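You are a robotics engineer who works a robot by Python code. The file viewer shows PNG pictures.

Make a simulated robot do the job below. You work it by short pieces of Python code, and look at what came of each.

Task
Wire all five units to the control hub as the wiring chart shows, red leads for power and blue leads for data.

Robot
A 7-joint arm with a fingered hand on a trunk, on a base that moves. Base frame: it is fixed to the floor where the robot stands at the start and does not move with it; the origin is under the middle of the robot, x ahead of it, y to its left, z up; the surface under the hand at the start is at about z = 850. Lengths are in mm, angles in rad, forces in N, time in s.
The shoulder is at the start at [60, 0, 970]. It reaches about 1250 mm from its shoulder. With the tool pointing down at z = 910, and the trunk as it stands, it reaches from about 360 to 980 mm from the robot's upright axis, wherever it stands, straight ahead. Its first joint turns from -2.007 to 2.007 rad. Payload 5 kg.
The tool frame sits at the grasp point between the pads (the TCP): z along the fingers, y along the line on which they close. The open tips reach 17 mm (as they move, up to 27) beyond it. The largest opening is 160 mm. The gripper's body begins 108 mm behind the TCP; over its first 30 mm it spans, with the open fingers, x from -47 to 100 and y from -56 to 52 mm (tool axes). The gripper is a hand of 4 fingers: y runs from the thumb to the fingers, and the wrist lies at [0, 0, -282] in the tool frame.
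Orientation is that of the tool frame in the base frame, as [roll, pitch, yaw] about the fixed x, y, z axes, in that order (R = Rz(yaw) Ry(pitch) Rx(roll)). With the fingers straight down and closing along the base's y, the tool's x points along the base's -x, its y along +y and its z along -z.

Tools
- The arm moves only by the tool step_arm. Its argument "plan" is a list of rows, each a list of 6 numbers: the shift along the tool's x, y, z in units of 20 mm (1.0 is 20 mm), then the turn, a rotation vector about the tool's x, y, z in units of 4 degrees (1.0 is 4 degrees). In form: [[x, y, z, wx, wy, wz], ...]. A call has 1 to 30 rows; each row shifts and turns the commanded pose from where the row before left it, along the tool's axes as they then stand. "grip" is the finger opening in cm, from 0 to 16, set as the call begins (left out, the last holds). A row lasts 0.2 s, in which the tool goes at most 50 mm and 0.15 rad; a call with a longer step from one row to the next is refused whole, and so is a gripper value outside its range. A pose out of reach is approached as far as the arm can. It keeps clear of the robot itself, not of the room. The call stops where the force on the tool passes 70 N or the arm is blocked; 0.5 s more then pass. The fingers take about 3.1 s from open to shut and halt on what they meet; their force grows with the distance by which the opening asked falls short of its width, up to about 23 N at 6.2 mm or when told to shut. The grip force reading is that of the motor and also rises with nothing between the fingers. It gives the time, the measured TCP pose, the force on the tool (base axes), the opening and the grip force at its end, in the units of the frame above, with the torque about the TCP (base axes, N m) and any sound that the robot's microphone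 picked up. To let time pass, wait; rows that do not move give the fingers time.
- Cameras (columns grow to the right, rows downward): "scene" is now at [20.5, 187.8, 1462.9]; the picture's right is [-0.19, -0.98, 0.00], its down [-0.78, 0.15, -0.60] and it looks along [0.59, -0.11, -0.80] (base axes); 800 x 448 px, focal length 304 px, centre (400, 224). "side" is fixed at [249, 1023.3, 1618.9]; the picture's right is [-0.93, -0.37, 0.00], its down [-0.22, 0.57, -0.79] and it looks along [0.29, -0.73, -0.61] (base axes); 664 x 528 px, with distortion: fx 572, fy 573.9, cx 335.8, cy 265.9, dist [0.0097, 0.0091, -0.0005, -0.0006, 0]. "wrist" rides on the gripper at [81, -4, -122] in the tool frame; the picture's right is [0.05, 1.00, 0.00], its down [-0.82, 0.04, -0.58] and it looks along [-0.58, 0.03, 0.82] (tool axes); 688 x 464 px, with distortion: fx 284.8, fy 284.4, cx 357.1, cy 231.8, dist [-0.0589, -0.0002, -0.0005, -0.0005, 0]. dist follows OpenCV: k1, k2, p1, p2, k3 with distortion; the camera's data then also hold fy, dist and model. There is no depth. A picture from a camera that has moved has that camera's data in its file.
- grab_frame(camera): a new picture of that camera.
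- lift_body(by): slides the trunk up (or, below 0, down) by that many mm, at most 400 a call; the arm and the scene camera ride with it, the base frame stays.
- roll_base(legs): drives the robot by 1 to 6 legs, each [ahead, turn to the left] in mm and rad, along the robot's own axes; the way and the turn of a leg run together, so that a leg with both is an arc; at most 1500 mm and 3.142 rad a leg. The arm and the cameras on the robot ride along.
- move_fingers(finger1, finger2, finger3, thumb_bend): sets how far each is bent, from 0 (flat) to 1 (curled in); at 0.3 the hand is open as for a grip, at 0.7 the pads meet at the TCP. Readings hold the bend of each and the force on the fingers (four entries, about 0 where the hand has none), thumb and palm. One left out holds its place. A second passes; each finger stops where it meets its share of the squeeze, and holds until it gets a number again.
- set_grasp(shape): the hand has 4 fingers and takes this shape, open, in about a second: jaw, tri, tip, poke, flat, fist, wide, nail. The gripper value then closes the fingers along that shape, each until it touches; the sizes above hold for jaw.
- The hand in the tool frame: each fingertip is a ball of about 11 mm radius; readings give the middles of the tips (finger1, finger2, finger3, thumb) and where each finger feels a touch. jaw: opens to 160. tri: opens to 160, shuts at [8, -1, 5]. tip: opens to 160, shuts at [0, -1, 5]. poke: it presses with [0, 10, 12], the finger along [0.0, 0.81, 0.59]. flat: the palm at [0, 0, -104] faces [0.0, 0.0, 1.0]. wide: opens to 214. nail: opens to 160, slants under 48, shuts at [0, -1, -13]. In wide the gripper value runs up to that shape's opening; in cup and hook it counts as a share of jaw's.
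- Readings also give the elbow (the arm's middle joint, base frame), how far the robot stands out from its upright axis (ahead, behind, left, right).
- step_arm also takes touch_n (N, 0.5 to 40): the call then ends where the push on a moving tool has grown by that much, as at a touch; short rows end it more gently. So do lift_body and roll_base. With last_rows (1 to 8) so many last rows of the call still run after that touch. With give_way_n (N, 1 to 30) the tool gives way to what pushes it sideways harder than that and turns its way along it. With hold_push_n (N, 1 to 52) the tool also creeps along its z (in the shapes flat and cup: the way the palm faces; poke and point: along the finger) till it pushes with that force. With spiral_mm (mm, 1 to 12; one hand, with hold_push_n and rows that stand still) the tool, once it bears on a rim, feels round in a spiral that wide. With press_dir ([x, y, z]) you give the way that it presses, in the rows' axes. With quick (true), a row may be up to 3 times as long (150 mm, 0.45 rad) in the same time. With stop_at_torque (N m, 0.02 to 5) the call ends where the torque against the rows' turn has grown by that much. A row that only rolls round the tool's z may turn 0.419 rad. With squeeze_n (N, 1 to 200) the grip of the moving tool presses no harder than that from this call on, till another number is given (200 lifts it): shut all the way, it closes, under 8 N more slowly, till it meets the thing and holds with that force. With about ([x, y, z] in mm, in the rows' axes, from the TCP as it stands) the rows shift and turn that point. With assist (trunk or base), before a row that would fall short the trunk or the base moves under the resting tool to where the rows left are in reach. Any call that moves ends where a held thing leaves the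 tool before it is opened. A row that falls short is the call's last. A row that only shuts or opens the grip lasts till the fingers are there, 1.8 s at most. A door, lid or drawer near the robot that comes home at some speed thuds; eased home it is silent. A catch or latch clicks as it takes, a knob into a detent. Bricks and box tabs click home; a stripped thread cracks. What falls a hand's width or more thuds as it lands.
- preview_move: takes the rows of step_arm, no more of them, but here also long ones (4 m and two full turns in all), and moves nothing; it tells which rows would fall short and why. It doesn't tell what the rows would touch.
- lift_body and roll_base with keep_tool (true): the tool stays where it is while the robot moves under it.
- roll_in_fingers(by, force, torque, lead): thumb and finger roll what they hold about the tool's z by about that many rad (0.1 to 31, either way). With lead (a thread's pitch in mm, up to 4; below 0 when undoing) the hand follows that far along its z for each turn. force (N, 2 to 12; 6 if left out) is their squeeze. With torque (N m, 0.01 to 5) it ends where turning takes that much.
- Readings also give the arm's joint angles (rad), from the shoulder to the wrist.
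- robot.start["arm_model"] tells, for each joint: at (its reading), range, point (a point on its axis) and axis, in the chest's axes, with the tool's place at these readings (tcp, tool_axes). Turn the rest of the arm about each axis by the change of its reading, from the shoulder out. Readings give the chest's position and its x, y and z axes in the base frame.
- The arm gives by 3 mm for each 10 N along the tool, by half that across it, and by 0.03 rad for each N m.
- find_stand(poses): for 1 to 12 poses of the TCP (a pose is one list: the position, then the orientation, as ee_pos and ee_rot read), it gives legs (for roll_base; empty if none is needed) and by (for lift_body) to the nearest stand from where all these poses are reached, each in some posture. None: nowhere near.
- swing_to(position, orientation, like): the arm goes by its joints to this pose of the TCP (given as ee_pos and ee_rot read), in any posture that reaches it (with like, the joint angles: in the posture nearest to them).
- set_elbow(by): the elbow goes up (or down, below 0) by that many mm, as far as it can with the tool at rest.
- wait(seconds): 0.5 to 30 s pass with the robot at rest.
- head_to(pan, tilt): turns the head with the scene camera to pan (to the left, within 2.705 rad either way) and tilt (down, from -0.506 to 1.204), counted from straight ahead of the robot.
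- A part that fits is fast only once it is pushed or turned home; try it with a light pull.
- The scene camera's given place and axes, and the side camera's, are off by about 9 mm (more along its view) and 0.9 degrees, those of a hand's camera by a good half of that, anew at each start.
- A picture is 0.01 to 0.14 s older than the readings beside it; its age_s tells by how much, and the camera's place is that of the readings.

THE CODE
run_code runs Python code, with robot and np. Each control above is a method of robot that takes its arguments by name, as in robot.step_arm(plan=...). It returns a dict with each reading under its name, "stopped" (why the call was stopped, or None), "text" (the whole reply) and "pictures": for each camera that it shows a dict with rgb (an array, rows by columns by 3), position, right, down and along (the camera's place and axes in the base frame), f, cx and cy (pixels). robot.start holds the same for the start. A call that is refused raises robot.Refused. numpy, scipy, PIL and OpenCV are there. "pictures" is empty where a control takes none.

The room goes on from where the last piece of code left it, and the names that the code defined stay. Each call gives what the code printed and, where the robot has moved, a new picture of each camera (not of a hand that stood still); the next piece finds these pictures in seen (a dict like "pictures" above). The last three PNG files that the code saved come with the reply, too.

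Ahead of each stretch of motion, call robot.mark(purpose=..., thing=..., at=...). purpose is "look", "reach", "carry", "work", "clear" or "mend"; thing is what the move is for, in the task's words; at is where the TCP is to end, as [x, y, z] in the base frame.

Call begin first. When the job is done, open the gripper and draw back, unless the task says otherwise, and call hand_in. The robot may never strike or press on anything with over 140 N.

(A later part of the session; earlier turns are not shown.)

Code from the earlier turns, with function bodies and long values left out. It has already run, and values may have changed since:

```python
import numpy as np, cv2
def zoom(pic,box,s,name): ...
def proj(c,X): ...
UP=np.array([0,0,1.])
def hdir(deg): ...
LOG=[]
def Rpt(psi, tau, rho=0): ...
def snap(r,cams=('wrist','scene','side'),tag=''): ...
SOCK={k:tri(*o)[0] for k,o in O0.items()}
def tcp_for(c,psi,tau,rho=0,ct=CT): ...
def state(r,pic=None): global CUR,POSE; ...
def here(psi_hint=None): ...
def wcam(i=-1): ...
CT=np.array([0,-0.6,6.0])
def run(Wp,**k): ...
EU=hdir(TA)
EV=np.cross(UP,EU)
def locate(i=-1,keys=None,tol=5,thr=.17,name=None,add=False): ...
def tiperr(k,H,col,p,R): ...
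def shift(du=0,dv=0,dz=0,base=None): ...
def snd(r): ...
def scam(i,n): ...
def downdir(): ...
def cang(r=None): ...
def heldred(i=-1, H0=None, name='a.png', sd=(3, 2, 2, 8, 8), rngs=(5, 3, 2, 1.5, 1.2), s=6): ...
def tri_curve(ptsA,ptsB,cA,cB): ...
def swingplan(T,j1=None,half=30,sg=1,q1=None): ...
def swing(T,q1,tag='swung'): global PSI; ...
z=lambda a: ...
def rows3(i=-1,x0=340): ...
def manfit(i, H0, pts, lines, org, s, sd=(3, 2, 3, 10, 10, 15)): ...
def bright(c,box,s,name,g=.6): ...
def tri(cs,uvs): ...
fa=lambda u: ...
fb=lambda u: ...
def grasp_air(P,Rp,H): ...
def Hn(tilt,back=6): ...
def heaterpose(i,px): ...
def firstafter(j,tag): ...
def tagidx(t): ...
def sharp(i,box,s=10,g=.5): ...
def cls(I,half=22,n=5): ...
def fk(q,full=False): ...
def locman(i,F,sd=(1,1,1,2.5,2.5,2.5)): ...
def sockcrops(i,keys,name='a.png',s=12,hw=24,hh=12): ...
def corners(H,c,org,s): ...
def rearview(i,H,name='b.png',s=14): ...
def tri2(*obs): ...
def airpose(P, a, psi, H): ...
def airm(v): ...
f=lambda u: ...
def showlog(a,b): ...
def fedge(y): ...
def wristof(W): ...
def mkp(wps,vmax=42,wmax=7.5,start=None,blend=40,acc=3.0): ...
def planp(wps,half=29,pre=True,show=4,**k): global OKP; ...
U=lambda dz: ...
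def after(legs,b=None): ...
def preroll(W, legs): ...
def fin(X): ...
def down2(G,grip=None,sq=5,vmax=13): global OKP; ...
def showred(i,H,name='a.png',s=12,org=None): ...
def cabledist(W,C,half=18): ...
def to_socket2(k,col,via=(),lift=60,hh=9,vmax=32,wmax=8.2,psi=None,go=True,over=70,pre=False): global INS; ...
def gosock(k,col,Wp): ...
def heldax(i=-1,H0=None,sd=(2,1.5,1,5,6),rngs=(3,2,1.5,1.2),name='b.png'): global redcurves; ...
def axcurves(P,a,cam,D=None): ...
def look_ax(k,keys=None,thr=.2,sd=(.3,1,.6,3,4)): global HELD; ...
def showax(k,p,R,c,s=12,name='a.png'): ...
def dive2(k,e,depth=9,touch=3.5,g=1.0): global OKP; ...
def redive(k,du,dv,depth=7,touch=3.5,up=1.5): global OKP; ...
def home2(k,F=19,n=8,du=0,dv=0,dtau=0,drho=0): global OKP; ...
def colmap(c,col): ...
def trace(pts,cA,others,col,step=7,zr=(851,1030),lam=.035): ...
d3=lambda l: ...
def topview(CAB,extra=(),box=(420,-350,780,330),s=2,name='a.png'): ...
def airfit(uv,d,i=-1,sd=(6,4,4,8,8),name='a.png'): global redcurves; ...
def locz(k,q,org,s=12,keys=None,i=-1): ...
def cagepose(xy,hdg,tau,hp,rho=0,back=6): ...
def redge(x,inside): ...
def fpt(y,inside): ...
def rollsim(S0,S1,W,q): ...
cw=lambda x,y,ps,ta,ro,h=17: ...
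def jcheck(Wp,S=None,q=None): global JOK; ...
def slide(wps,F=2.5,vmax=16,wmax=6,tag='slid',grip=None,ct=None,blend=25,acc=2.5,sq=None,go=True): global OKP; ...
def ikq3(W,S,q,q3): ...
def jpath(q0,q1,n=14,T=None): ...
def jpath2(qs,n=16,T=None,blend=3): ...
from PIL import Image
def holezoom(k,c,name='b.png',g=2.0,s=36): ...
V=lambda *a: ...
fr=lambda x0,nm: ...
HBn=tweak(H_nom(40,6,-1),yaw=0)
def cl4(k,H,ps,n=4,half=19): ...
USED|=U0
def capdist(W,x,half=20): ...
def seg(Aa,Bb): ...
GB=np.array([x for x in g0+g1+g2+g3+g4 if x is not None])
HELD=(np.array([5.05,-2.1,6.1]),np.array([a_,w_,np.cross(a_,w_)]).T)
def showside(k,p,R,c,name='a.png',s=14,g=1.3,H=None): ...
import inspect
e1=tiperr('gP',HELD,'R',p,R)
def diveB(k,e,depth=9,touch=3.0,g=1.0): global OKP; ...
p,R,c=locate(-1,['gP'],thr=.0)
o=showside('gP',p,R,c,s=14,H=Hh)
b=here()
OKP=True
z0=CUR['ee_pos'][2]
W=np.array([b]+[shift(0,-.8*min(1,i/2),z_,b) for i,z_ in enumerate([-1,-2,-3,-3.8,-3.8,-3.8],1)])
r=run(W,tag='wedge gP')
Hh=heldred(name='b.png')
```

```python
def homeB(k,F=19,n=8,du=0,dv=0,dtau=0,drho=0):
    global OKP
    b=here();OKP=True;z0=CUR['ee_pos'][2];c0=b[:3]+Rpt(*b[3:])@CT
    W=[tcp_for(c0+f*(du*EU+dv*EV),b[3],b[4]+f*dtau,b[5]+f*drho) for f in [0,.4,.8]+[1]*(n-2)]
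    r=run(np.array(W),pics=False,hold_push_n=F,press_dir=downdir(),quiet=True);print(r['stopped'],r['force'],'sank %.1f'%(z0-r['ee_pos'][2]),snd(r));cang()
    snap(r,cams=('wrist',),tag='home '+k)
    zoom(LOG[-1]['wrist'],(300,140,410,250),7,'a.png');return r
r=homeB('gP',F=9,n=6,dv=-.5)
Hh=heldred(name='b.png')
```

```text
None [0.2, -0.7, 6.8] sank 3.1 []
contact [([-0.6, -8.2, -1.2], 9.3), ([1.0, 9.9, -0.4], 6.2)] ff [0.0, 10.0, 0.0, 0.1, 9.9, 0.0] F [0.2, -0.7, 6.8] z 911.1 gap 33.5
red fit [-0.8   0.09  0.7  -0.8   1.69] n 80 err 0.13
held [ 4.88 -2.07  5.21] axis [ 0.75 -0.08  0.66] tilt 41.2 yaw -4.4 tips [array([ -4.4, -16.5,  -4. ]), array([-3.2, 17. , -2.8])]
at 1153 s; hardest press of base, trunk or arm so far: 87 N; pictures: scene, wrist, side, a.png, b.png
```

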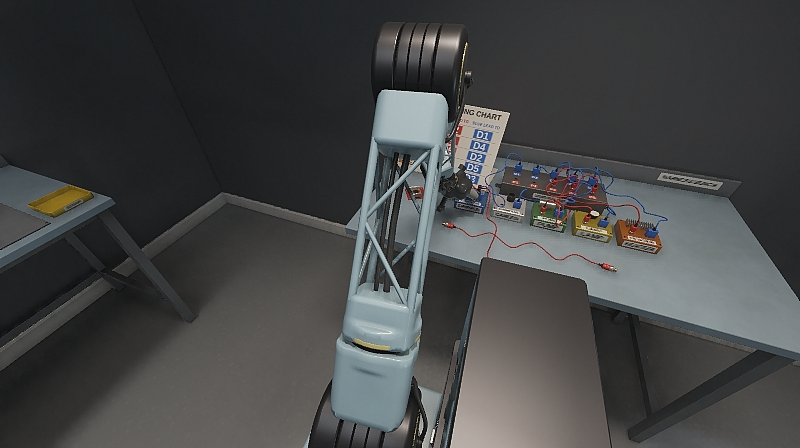

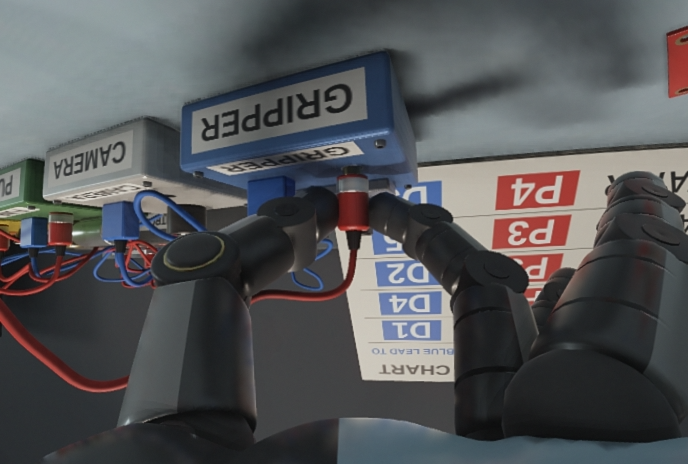

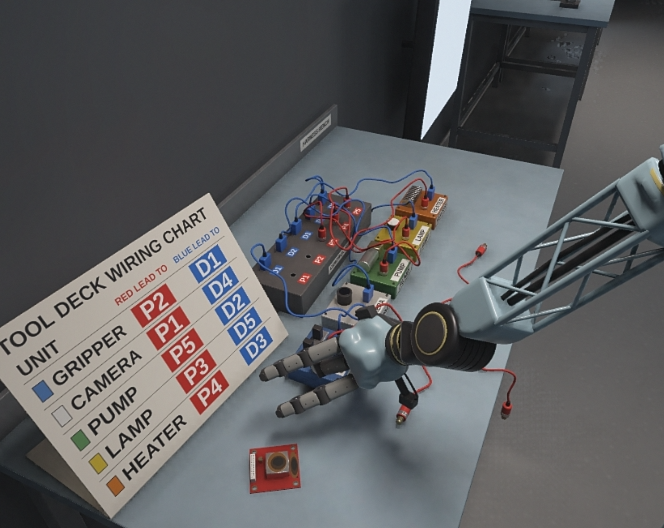

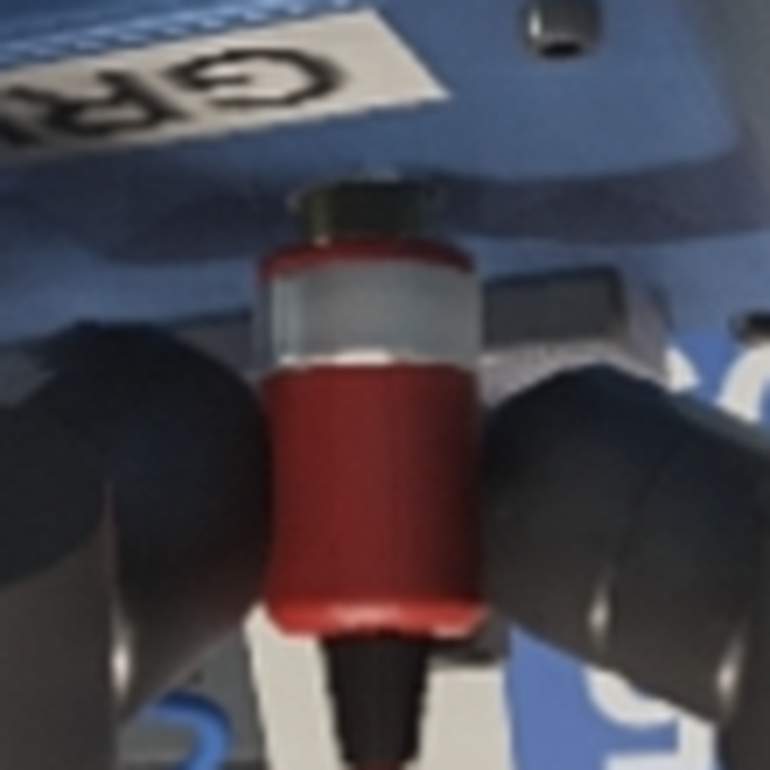

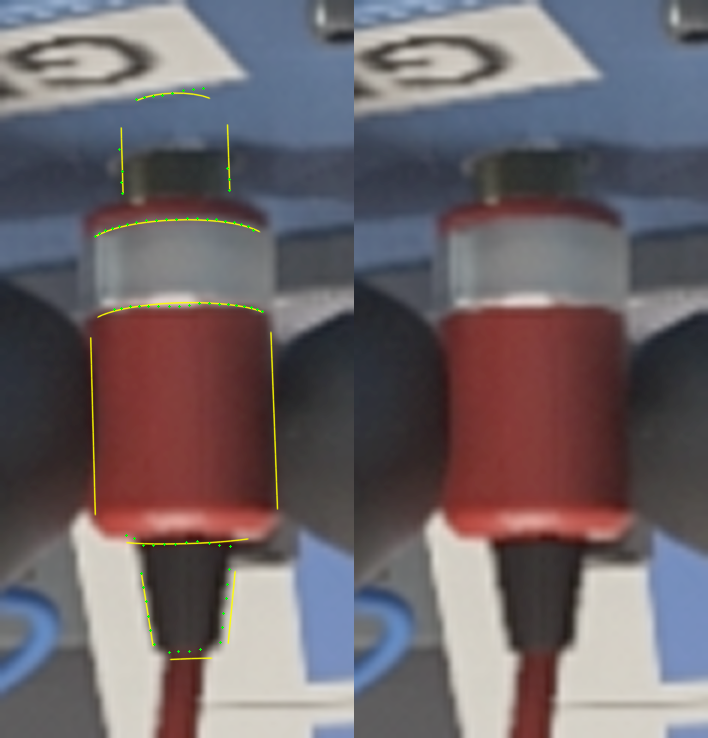

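```python
r=homeB('gP',F=14,n=8,dv=-.3)
Hh=heldred(name='b.png')
```

```text
None [0.9, -0.6, 11.1] sank 5.3 []
contact [([-0.7, -8.1, -0.5], 6.1), ([0.5, 9.9, 0.3], 3.4)] ff [0.1, 10.4, 0.0, 0.1, 10.2, 0.0] F [0.9, -0.6, 11.1] z 905.8 gap 34.4
red fit [-1.1   0.36  3.29  0.43  6.61] n 57 err 0.24
held [ 6.21 -2.42  3.43] axis [ 0.69 -0.1   0.72] tilt 46.2 yaw -5.5 tips [array([ -5.3, -17.6,  -4.9]), array([-2.2, 16.7, -5.4])]
at 1156 s; hardest press of base, trunk or arm so far: 87 N; pictures: scene, wrist, side, a.png, b.png
```

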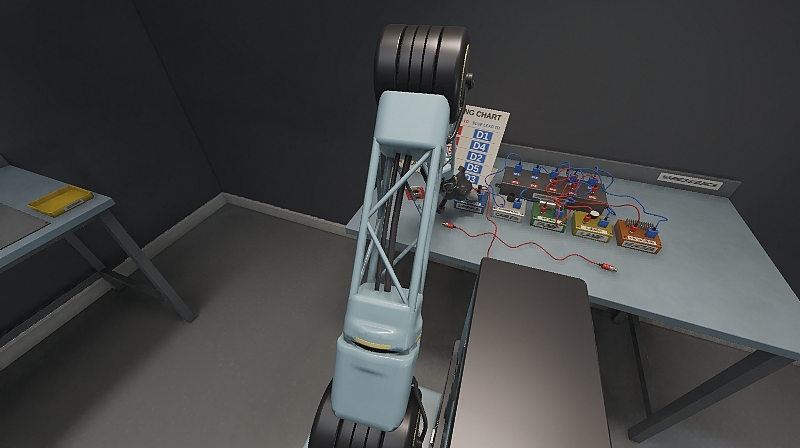

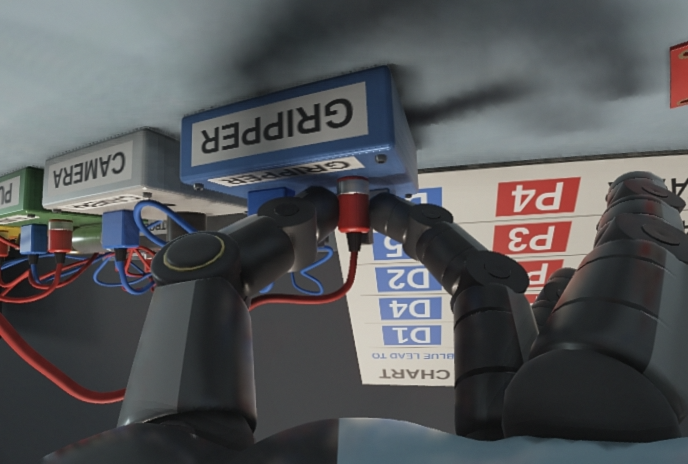

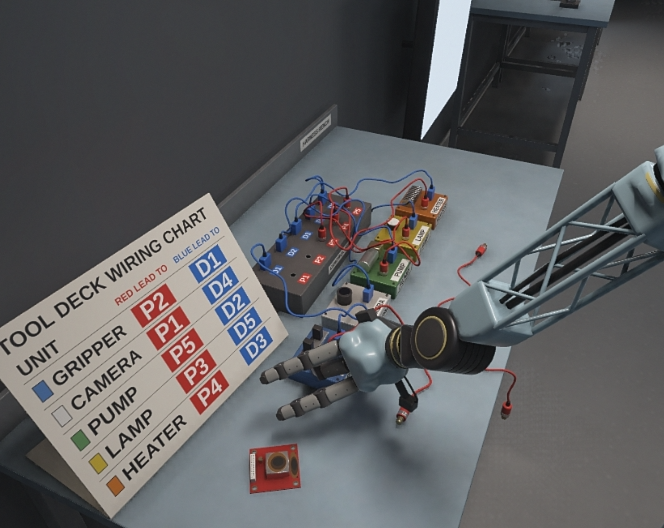

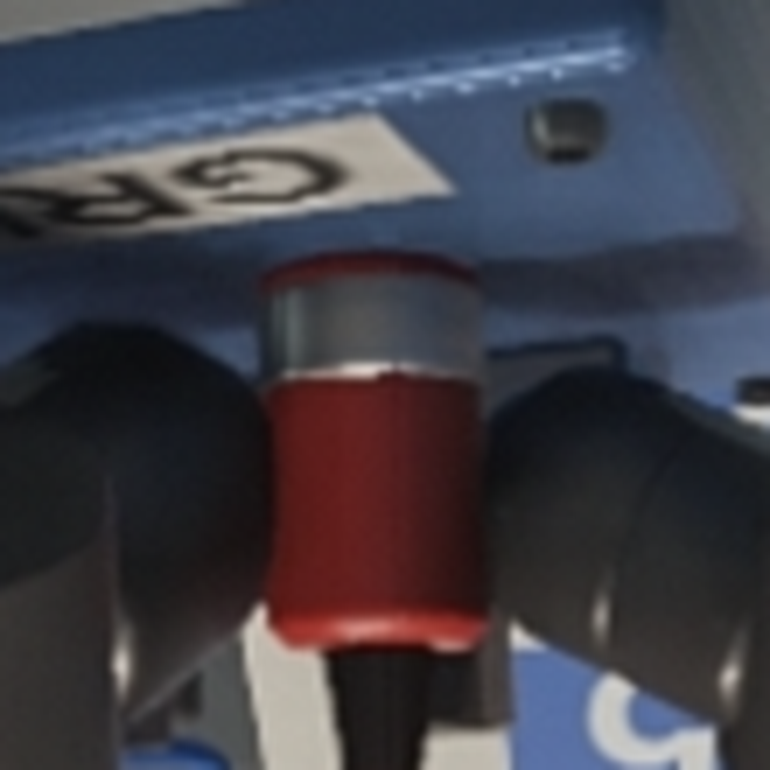

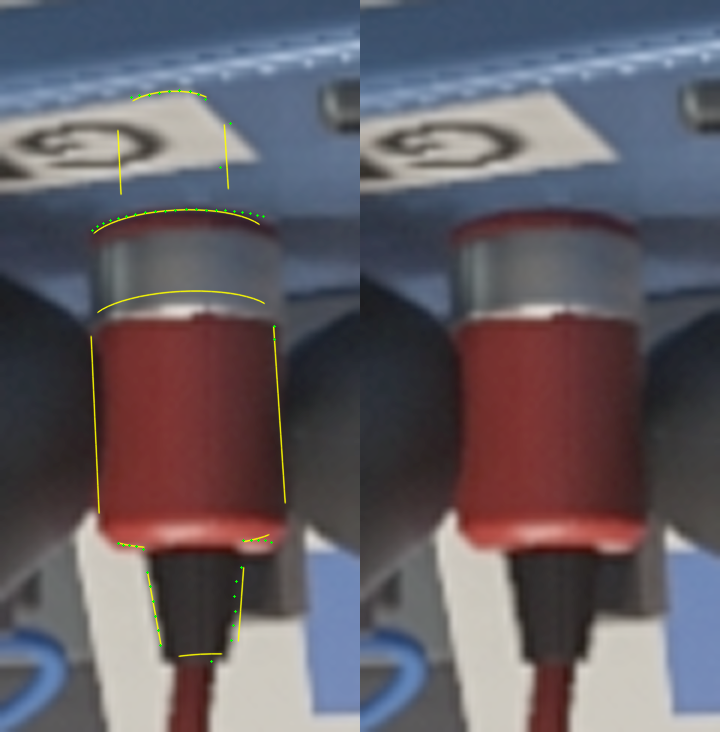

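```python
r=homeB('gP',F=16,n=5)
A=[np.array(Image.fromarray(LOG[i]['wrist']['rgb']).crop((310,140,400,240)).resize((630,700),Image.BICUBIC))*1.5 for i in(-2,-1)]
Image.fromarray(np.clip(np.hstack(A),0,255).astype(np.uint8)).save('a.png')
```

```text
None [1.6, -1.0, 16.1] sank 0.1 []
contact [([-0.1, -7.1, -0.7], 5.7), ([2.0, 5.5, 4.4], 41.3)] ff [0.1, 10.6, 0.1, 0.1, 15.5, 0.0] F [1.6, -1.0, 16.1] z 905.7 gap 33.9
at 1157 s; hardest press of base, trunk or arm so far: 87 N; pictures: scene, wrist, side, a.png
```

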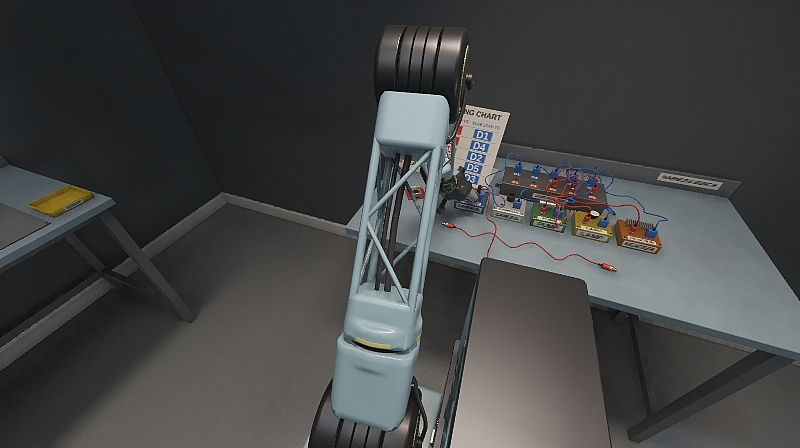

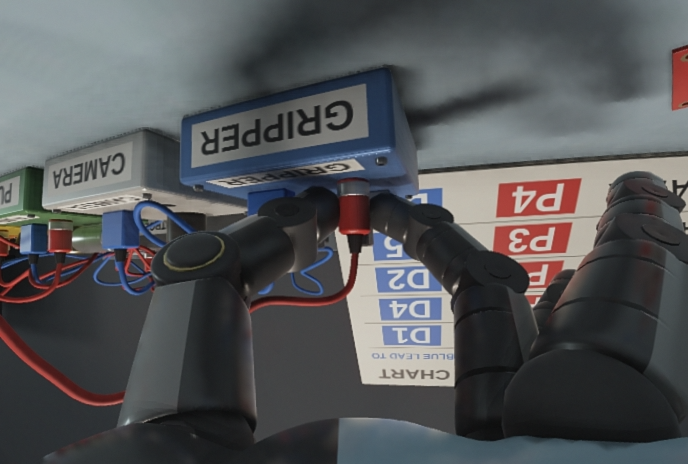

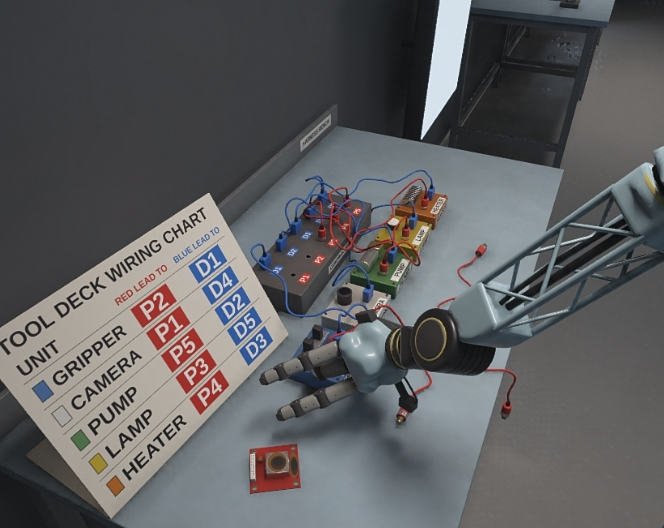

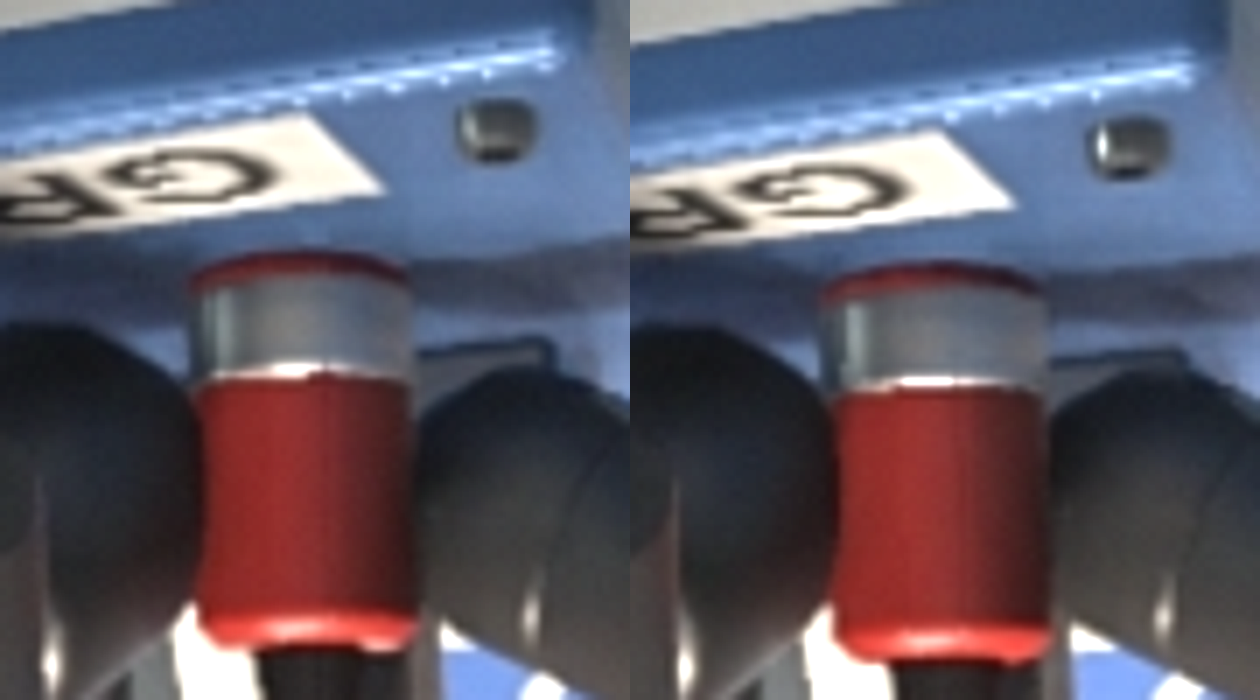

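```python
L=snap(CUR,cams=('scene','side','wrist'),tag='seated gP') if False else None
f1=robot.grab_frame(camera='side')['pictures']['side'];f2=robot.grab_frame(camera='scene')['pictures']['scene']
zoom(f1,(300,280,540,450),5,'a.png');zoom(f2,(420,150,560,280),7,'b.png')
```

```text
at 1157 s; hardest press of base, trunk or arm so far: 87 N; pictures: a.png, b.png
```

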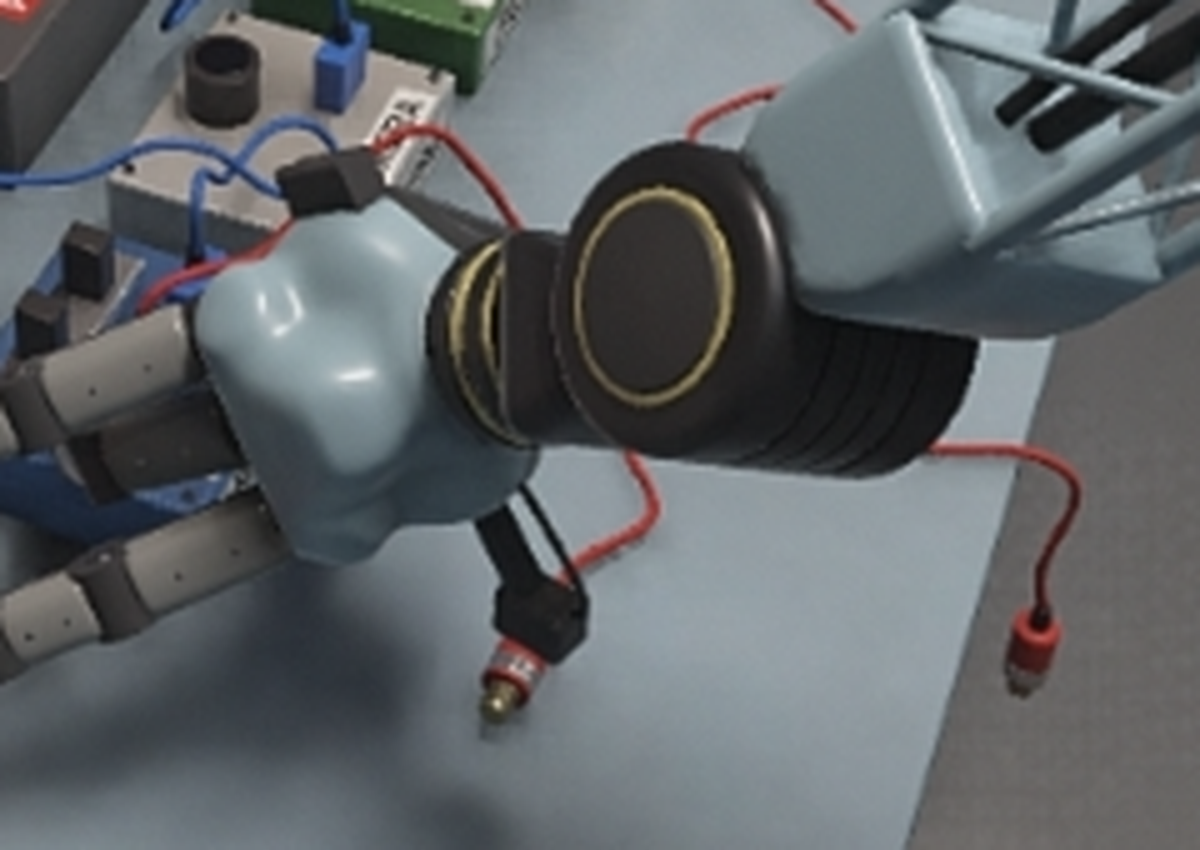

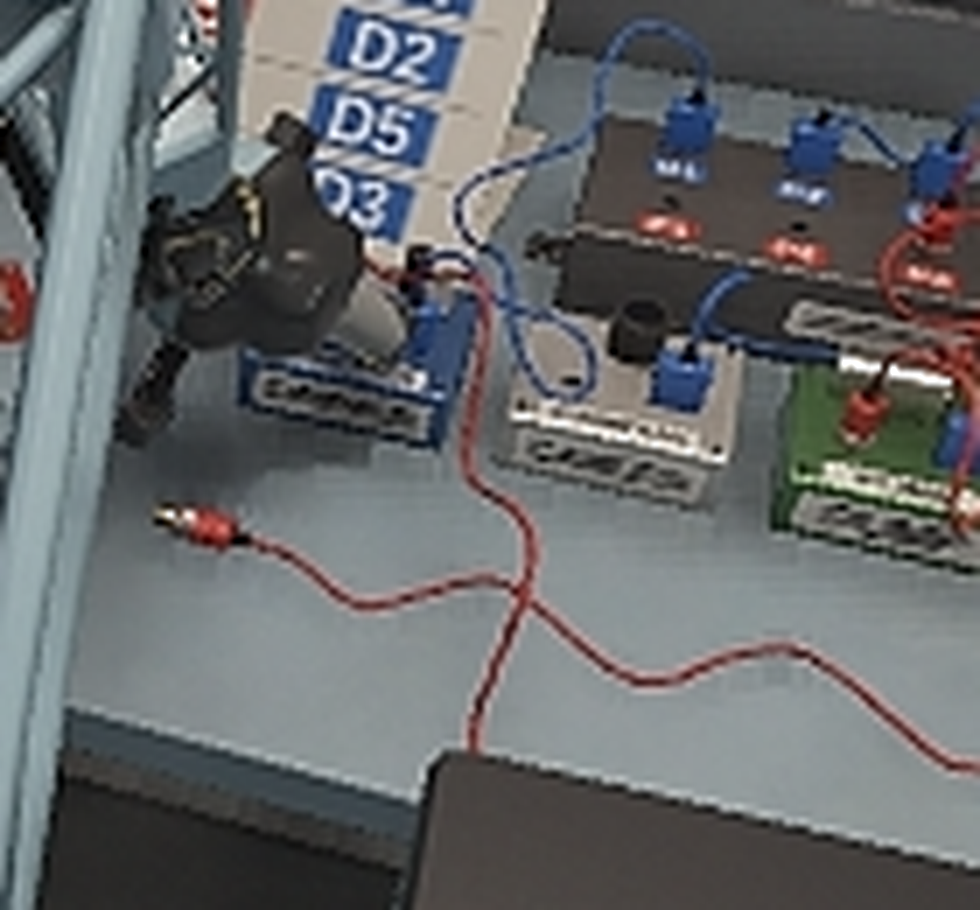

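```python
b=here();OKP=True;F=CUR['force'][2];up=.36*(F-3)
bk=-hdir(-23)
robot.mark(purpose='clear',thing='red lead',at=(b[:3]+bk*60+40*UP).round().tolist())
r=run(np.array([b,shift(0,0,up*.6,b),shift(0,0,up,b)]),pics=False,quiet=True);print('unloaded',r['force'],r['finger forces'])
bd=r['bend'];r=state(robot.move_fingers(finger2=bd[1]-.03,thumb_bend=bd[3]-.025));print('open',r['fingertips'][1],r['fingertips'][3],r['finger forces'],r['force'])
snap(r,cams=('wrist',),tag='open gP');zoom(LOG[-1]['wrist'],(250,130,450,280),5,'a.png')
```

```text
unloaded [2.7, -0.7, 5.4] [0.0, 9.7, 0.0, 0.0, 10.0, 0.0]
open [0.0, 20.9, 5.1] [0.0, -23.2, 5.9] [0.0, 0.0, 0.1, 0.0, 7.7, 0.0] [-1.4, -2.2, 7.0]
at 1159 s; hardest press of base, trunk or arm so far: 87 N; pictures: scene, wrist, side, a.png
```

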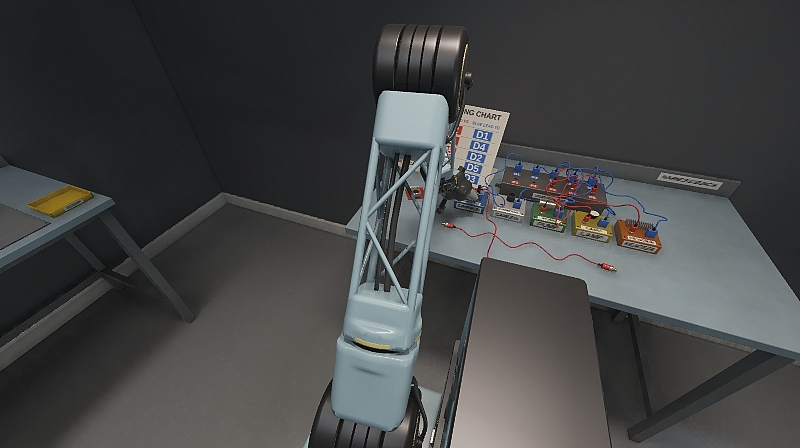

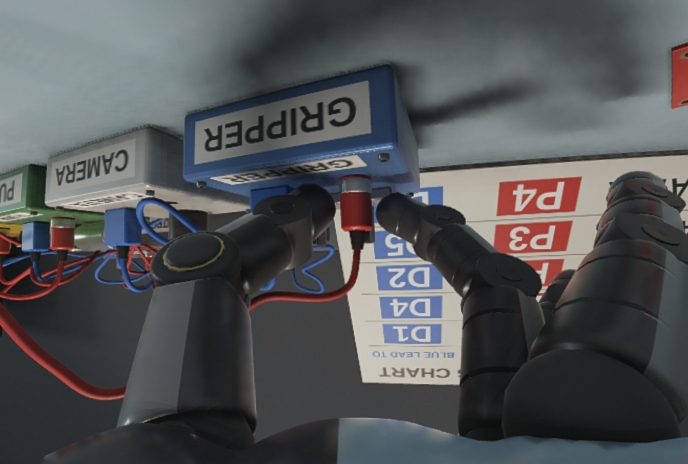

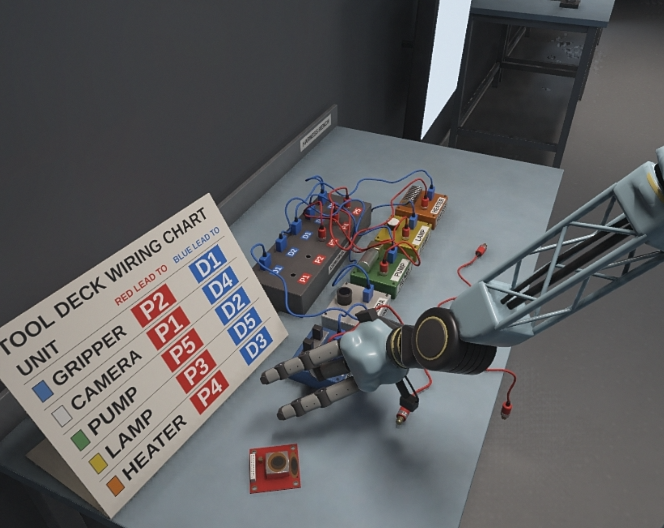

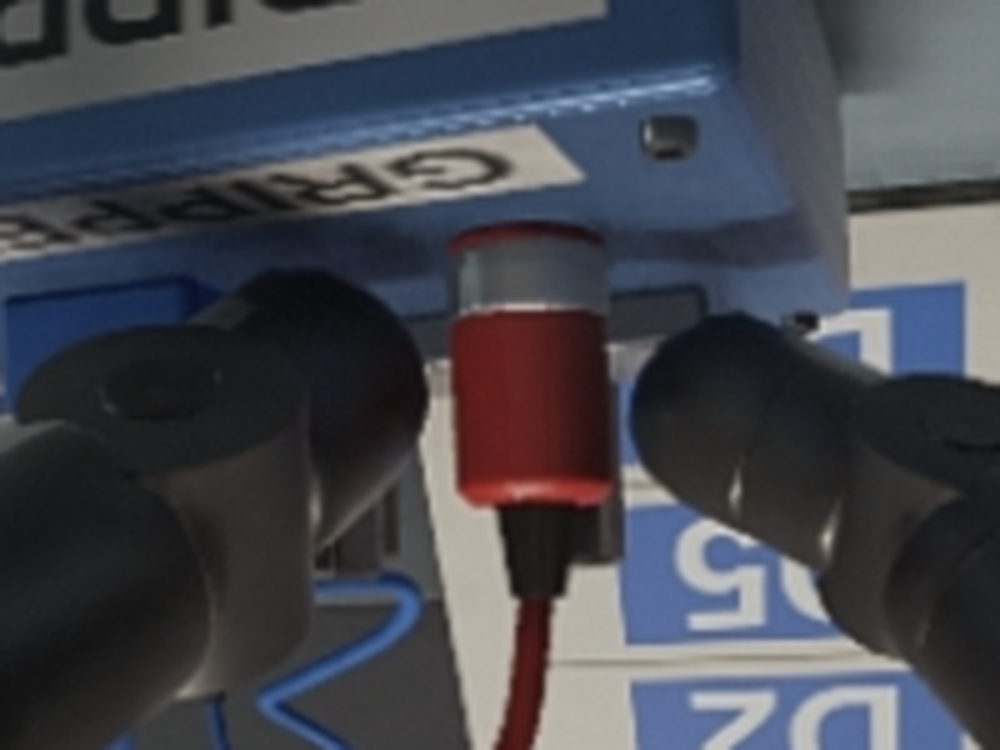

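```python
print(CUR.get('touch'),CUR['fingertips'])
USED.add('gP');b=here();OKP=True
f=lambda d,z_:b+np.r_[bk*d+z_*UP,0,0,0]
W=np.array([b,f(.5,2.5),f(3,5.5),f(10,10),f(21,16),f(35,24),f(48,32),f(57,38),f(60,40)])
r=run(W,tag='clear gP');zoom(LOG[-1]['wrist'],(200,60,450,250),4,'a.png')
```

```text
[None, None, None, [7.1, -25.9, 21.7]] [[30.5, 125.9, -16.1], [0.0, 20.9, 5.1], [-29.8, 125.9, -16.6], [0.0, -23.2, 5.9]]
t 1161.4 stop None pos [450.5 432.7 942.8] psi/tau/roll [-23.  -50.2   5.2] F [ 0.   0.1 -0.8] open 142.2 gf 0.0
  bend [0.0, 0.65, 0.0, 0.63] ff [0.1, 0.0, 0.0, 0.0, 0.1, 0.0] tips [0.1, 20.4, 7.0] [0.5, -26.9, 4.1] q [ 1.44  0.46 -0.01  2.05  1.05 -0.38 -2.17]
  miss [ 0.7  -0.33 -4.15  0.17  0.24  0.57] []
at 1161 s; hardest press of base, trunk or arm so far: 87 N; pictures: scene, wrist, side, a.png
```

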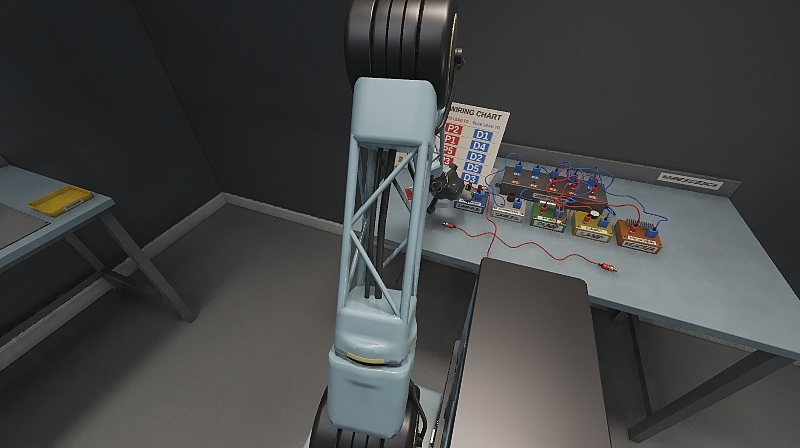

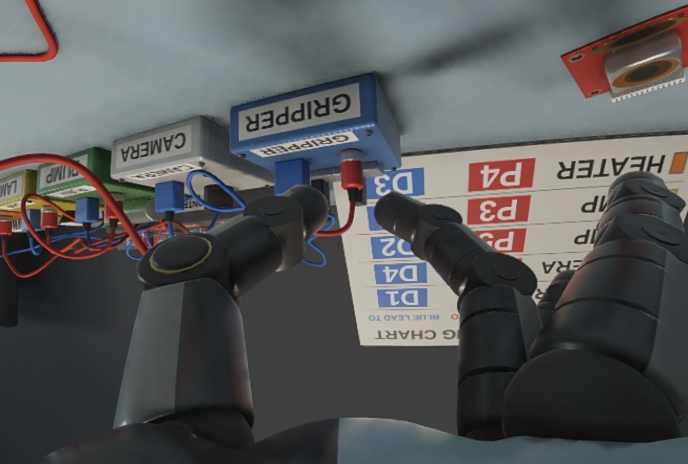

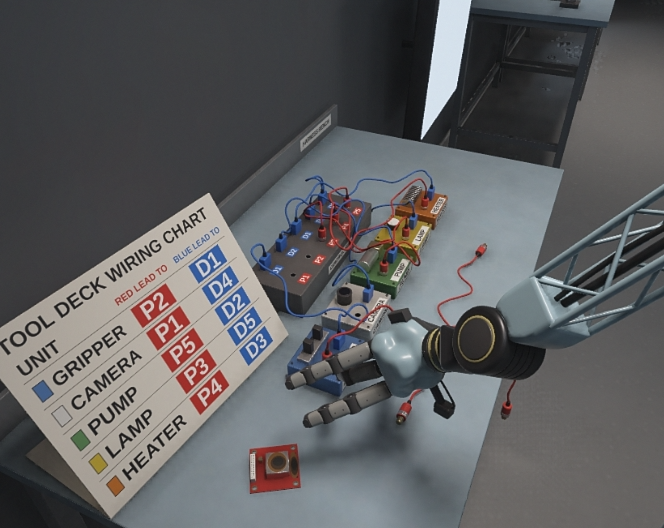

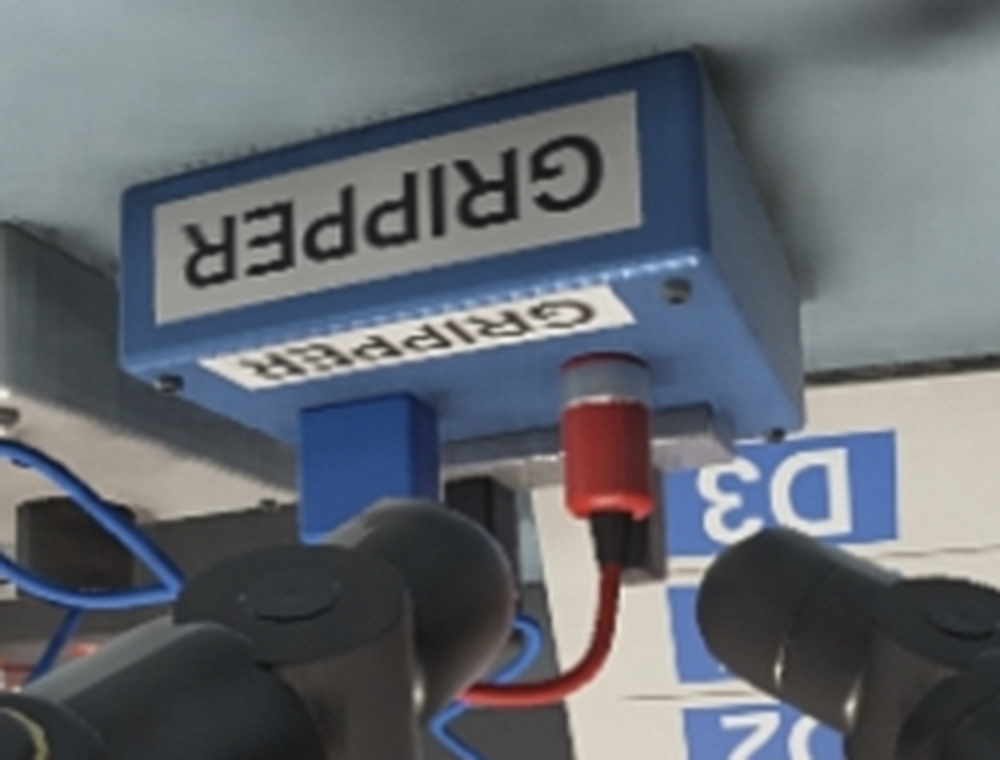

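```python
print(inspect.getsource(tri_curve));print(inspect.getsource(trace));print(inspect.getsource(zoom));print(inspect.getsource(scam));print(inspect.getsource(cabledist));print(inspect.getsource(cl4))
print(np.round(GB[::4]))
def over(c,curves,box,s,name=None,g=1.0):
    im=np.clip(np.array(Image.fromarray(c['rgb']).crop(box).resize(((box[2]-box[0])*s,(box[3]-box[1])*s),Image.BICUBIC))*g,0,255).astype(np.uint8).copy()
    for X in curves:
        q=(proj(c,np.atleast_2d(X))-box[:2]+.5)*s
        for u in q: cv2.circle(im,(int(u[0]),int(u[1])),2,(0,255,0),-1)
    if name: Image.fromarray(im).save(name)
    return im
over(wcam(-1),[GB,SOCK['cP']],(100,100,340,290),5,'a.png')
over(scam(-1,'side') if 'side' in inspect.getsource(scam) else LOG[-1]['side'],[GB,SOCK['cP']],(270,250,420,380),8,'b.png')
```

```text
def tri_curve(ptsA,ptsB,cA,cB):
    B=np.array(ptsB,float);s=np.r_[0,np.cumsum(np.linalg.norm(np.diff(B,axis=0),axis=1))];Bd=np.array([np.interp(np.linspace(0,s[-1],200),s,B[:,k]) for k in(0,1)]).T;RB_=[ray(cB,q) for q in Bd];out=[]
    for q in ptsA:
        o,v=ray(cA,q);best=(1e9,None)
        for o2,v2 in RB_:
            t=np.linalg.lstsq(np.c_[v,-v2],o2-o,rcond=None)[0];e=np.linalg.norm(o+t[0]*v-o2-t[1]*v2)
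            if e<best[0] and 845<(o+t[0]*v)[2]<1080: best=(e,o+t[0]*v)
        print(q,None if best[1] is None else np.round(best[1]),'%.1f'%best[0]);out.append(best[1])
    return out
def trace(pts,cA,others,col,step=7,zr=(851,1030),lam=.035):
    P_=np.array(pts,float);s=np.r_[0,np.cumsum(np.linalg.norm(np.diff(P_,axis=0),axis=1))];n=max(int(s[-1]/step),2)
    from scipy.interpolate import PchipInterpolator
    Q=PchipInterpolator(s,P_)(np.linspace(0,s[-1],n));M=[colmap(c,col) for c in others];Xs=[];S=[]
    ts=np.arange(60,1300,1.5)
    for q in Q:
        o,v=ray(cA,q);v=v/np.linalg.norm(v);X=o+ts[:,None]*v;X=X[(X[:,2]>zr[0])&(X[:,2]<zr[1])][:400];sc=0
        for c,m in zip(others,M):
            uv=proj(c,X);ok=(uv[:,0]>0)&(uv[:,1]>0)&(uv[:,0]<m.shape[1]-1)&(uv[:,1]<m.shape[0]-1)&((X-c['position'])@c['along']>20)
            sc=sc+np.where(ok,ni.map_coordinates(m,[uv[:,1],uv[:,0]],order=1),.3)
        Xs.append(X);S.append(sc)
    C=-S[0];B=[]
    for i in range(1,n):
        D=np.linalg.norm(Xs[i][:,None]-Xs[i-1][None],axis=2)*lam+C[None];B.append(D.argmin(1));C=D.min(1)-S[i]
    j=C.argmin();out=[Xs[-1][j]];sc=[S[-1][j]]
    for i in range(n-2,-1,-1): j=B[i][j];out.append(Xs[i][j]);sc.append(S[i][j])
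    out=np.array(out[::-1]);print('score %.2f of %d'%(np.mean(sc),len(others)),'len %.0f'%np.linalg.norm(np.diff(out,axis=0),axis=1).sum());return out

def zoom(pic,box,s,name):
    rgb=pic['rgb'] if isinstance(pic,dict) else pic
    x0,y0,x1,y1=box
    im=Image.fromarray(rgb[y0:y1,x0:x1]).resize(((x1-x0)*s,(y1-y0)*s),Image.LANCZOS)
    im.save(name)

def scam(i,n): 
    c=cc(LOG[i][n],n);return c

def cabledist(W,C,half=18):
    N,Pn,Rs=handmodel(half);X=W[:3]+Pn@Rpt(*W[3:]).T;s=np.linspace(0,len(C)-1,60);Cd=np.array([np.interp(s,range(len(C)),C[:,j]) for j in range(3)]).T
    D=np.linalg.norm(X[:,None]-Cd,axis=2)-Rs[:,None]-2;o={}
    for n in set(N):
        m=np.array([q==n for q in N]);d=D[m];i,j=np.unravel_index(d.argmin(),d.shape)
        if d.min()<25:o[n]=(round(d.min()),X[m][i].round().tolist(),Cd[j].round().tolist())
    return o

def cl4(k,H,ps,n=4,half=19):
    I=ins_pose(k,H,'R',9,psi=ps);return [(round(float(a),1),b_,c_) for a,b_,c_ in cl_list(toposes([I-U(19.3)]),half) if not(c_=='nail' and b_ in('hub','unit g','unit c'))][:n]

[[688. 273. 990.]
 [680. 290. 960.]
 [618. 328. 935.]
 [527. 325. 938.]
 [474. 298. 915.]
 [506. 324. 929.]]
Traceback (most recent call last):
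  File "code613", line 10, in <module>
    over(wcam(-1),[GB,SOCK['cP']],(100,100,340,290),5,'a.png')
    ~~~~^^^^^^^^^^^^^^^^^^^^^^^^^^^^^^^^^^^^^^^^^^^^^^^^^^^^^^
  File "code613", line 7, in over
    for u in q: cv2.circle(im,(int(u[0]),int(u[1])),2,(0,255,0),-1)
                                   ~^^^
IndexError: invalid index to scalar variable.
at 1161 s; hardest press of base, trunk or arm so far: 87 N; pictures: none, as the robot has not moved
```

```python
def over(c,curves,box,s,name=None,g=1.0):
    im=np.clip(np.array(Image.fromarray(c['rgb']).crop(box).resize(((box[2]-box[0])*s,(box[3]-box[1])*s),Image.BICUBIC))*g,0,255).astype(np.uint8).copy()
    for X in curves:
        q=(np.atleast_2d(proj(c,np.atleast_2d(X)))-box[:2]+.5)*s
        for u in q: cv2.circle(im,(int(u[0]),int(u[1])),3,(0,255,0),-1)
    if name: Image.fromarray(im).save(name)
    return im
over(wcam(-1),[GB,SOCK['cP']],(100,100,340,290),5,'a.png')
over(scam(-1,'side'),[GB,SOCK['cP']],(270,250,420,380),8,'b.png')
over(scam(-1,'scene'),[GB,SOCK['cP']],(450,150,550,250),10,'c.png');print(np.round(GB))
```

```text
[[688. 273. 990.]
 [710. 255. 983.]
 [725. 256. 962.]
 [726. 243. 930.]
 [680. 290. 960.]
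 [658. 289. 952.]
 [661. 284. 947.]
 [637. 300. 945.]
 [618. 328. 935.]
 [604. 346. 922.]
 [580. 344. 919.]
 [552. 331. 921.]
 [527. 325. 938.]
 [512. 314. 926.]
 [509. 275. 878.]
 [488. 288. 888.]
 [474. 298. 915.]
 [487. 267. 901.]
 [493. 291. 931.]
 [512. 276. 903.]
 [506. 324. 929.]
 [509. 342. 944.]
 [508. 351. 934.]]
at 1161 s; hardest press of base, trunk or arm so far: 87 N; pictures: a.png, b.png, c.png
```

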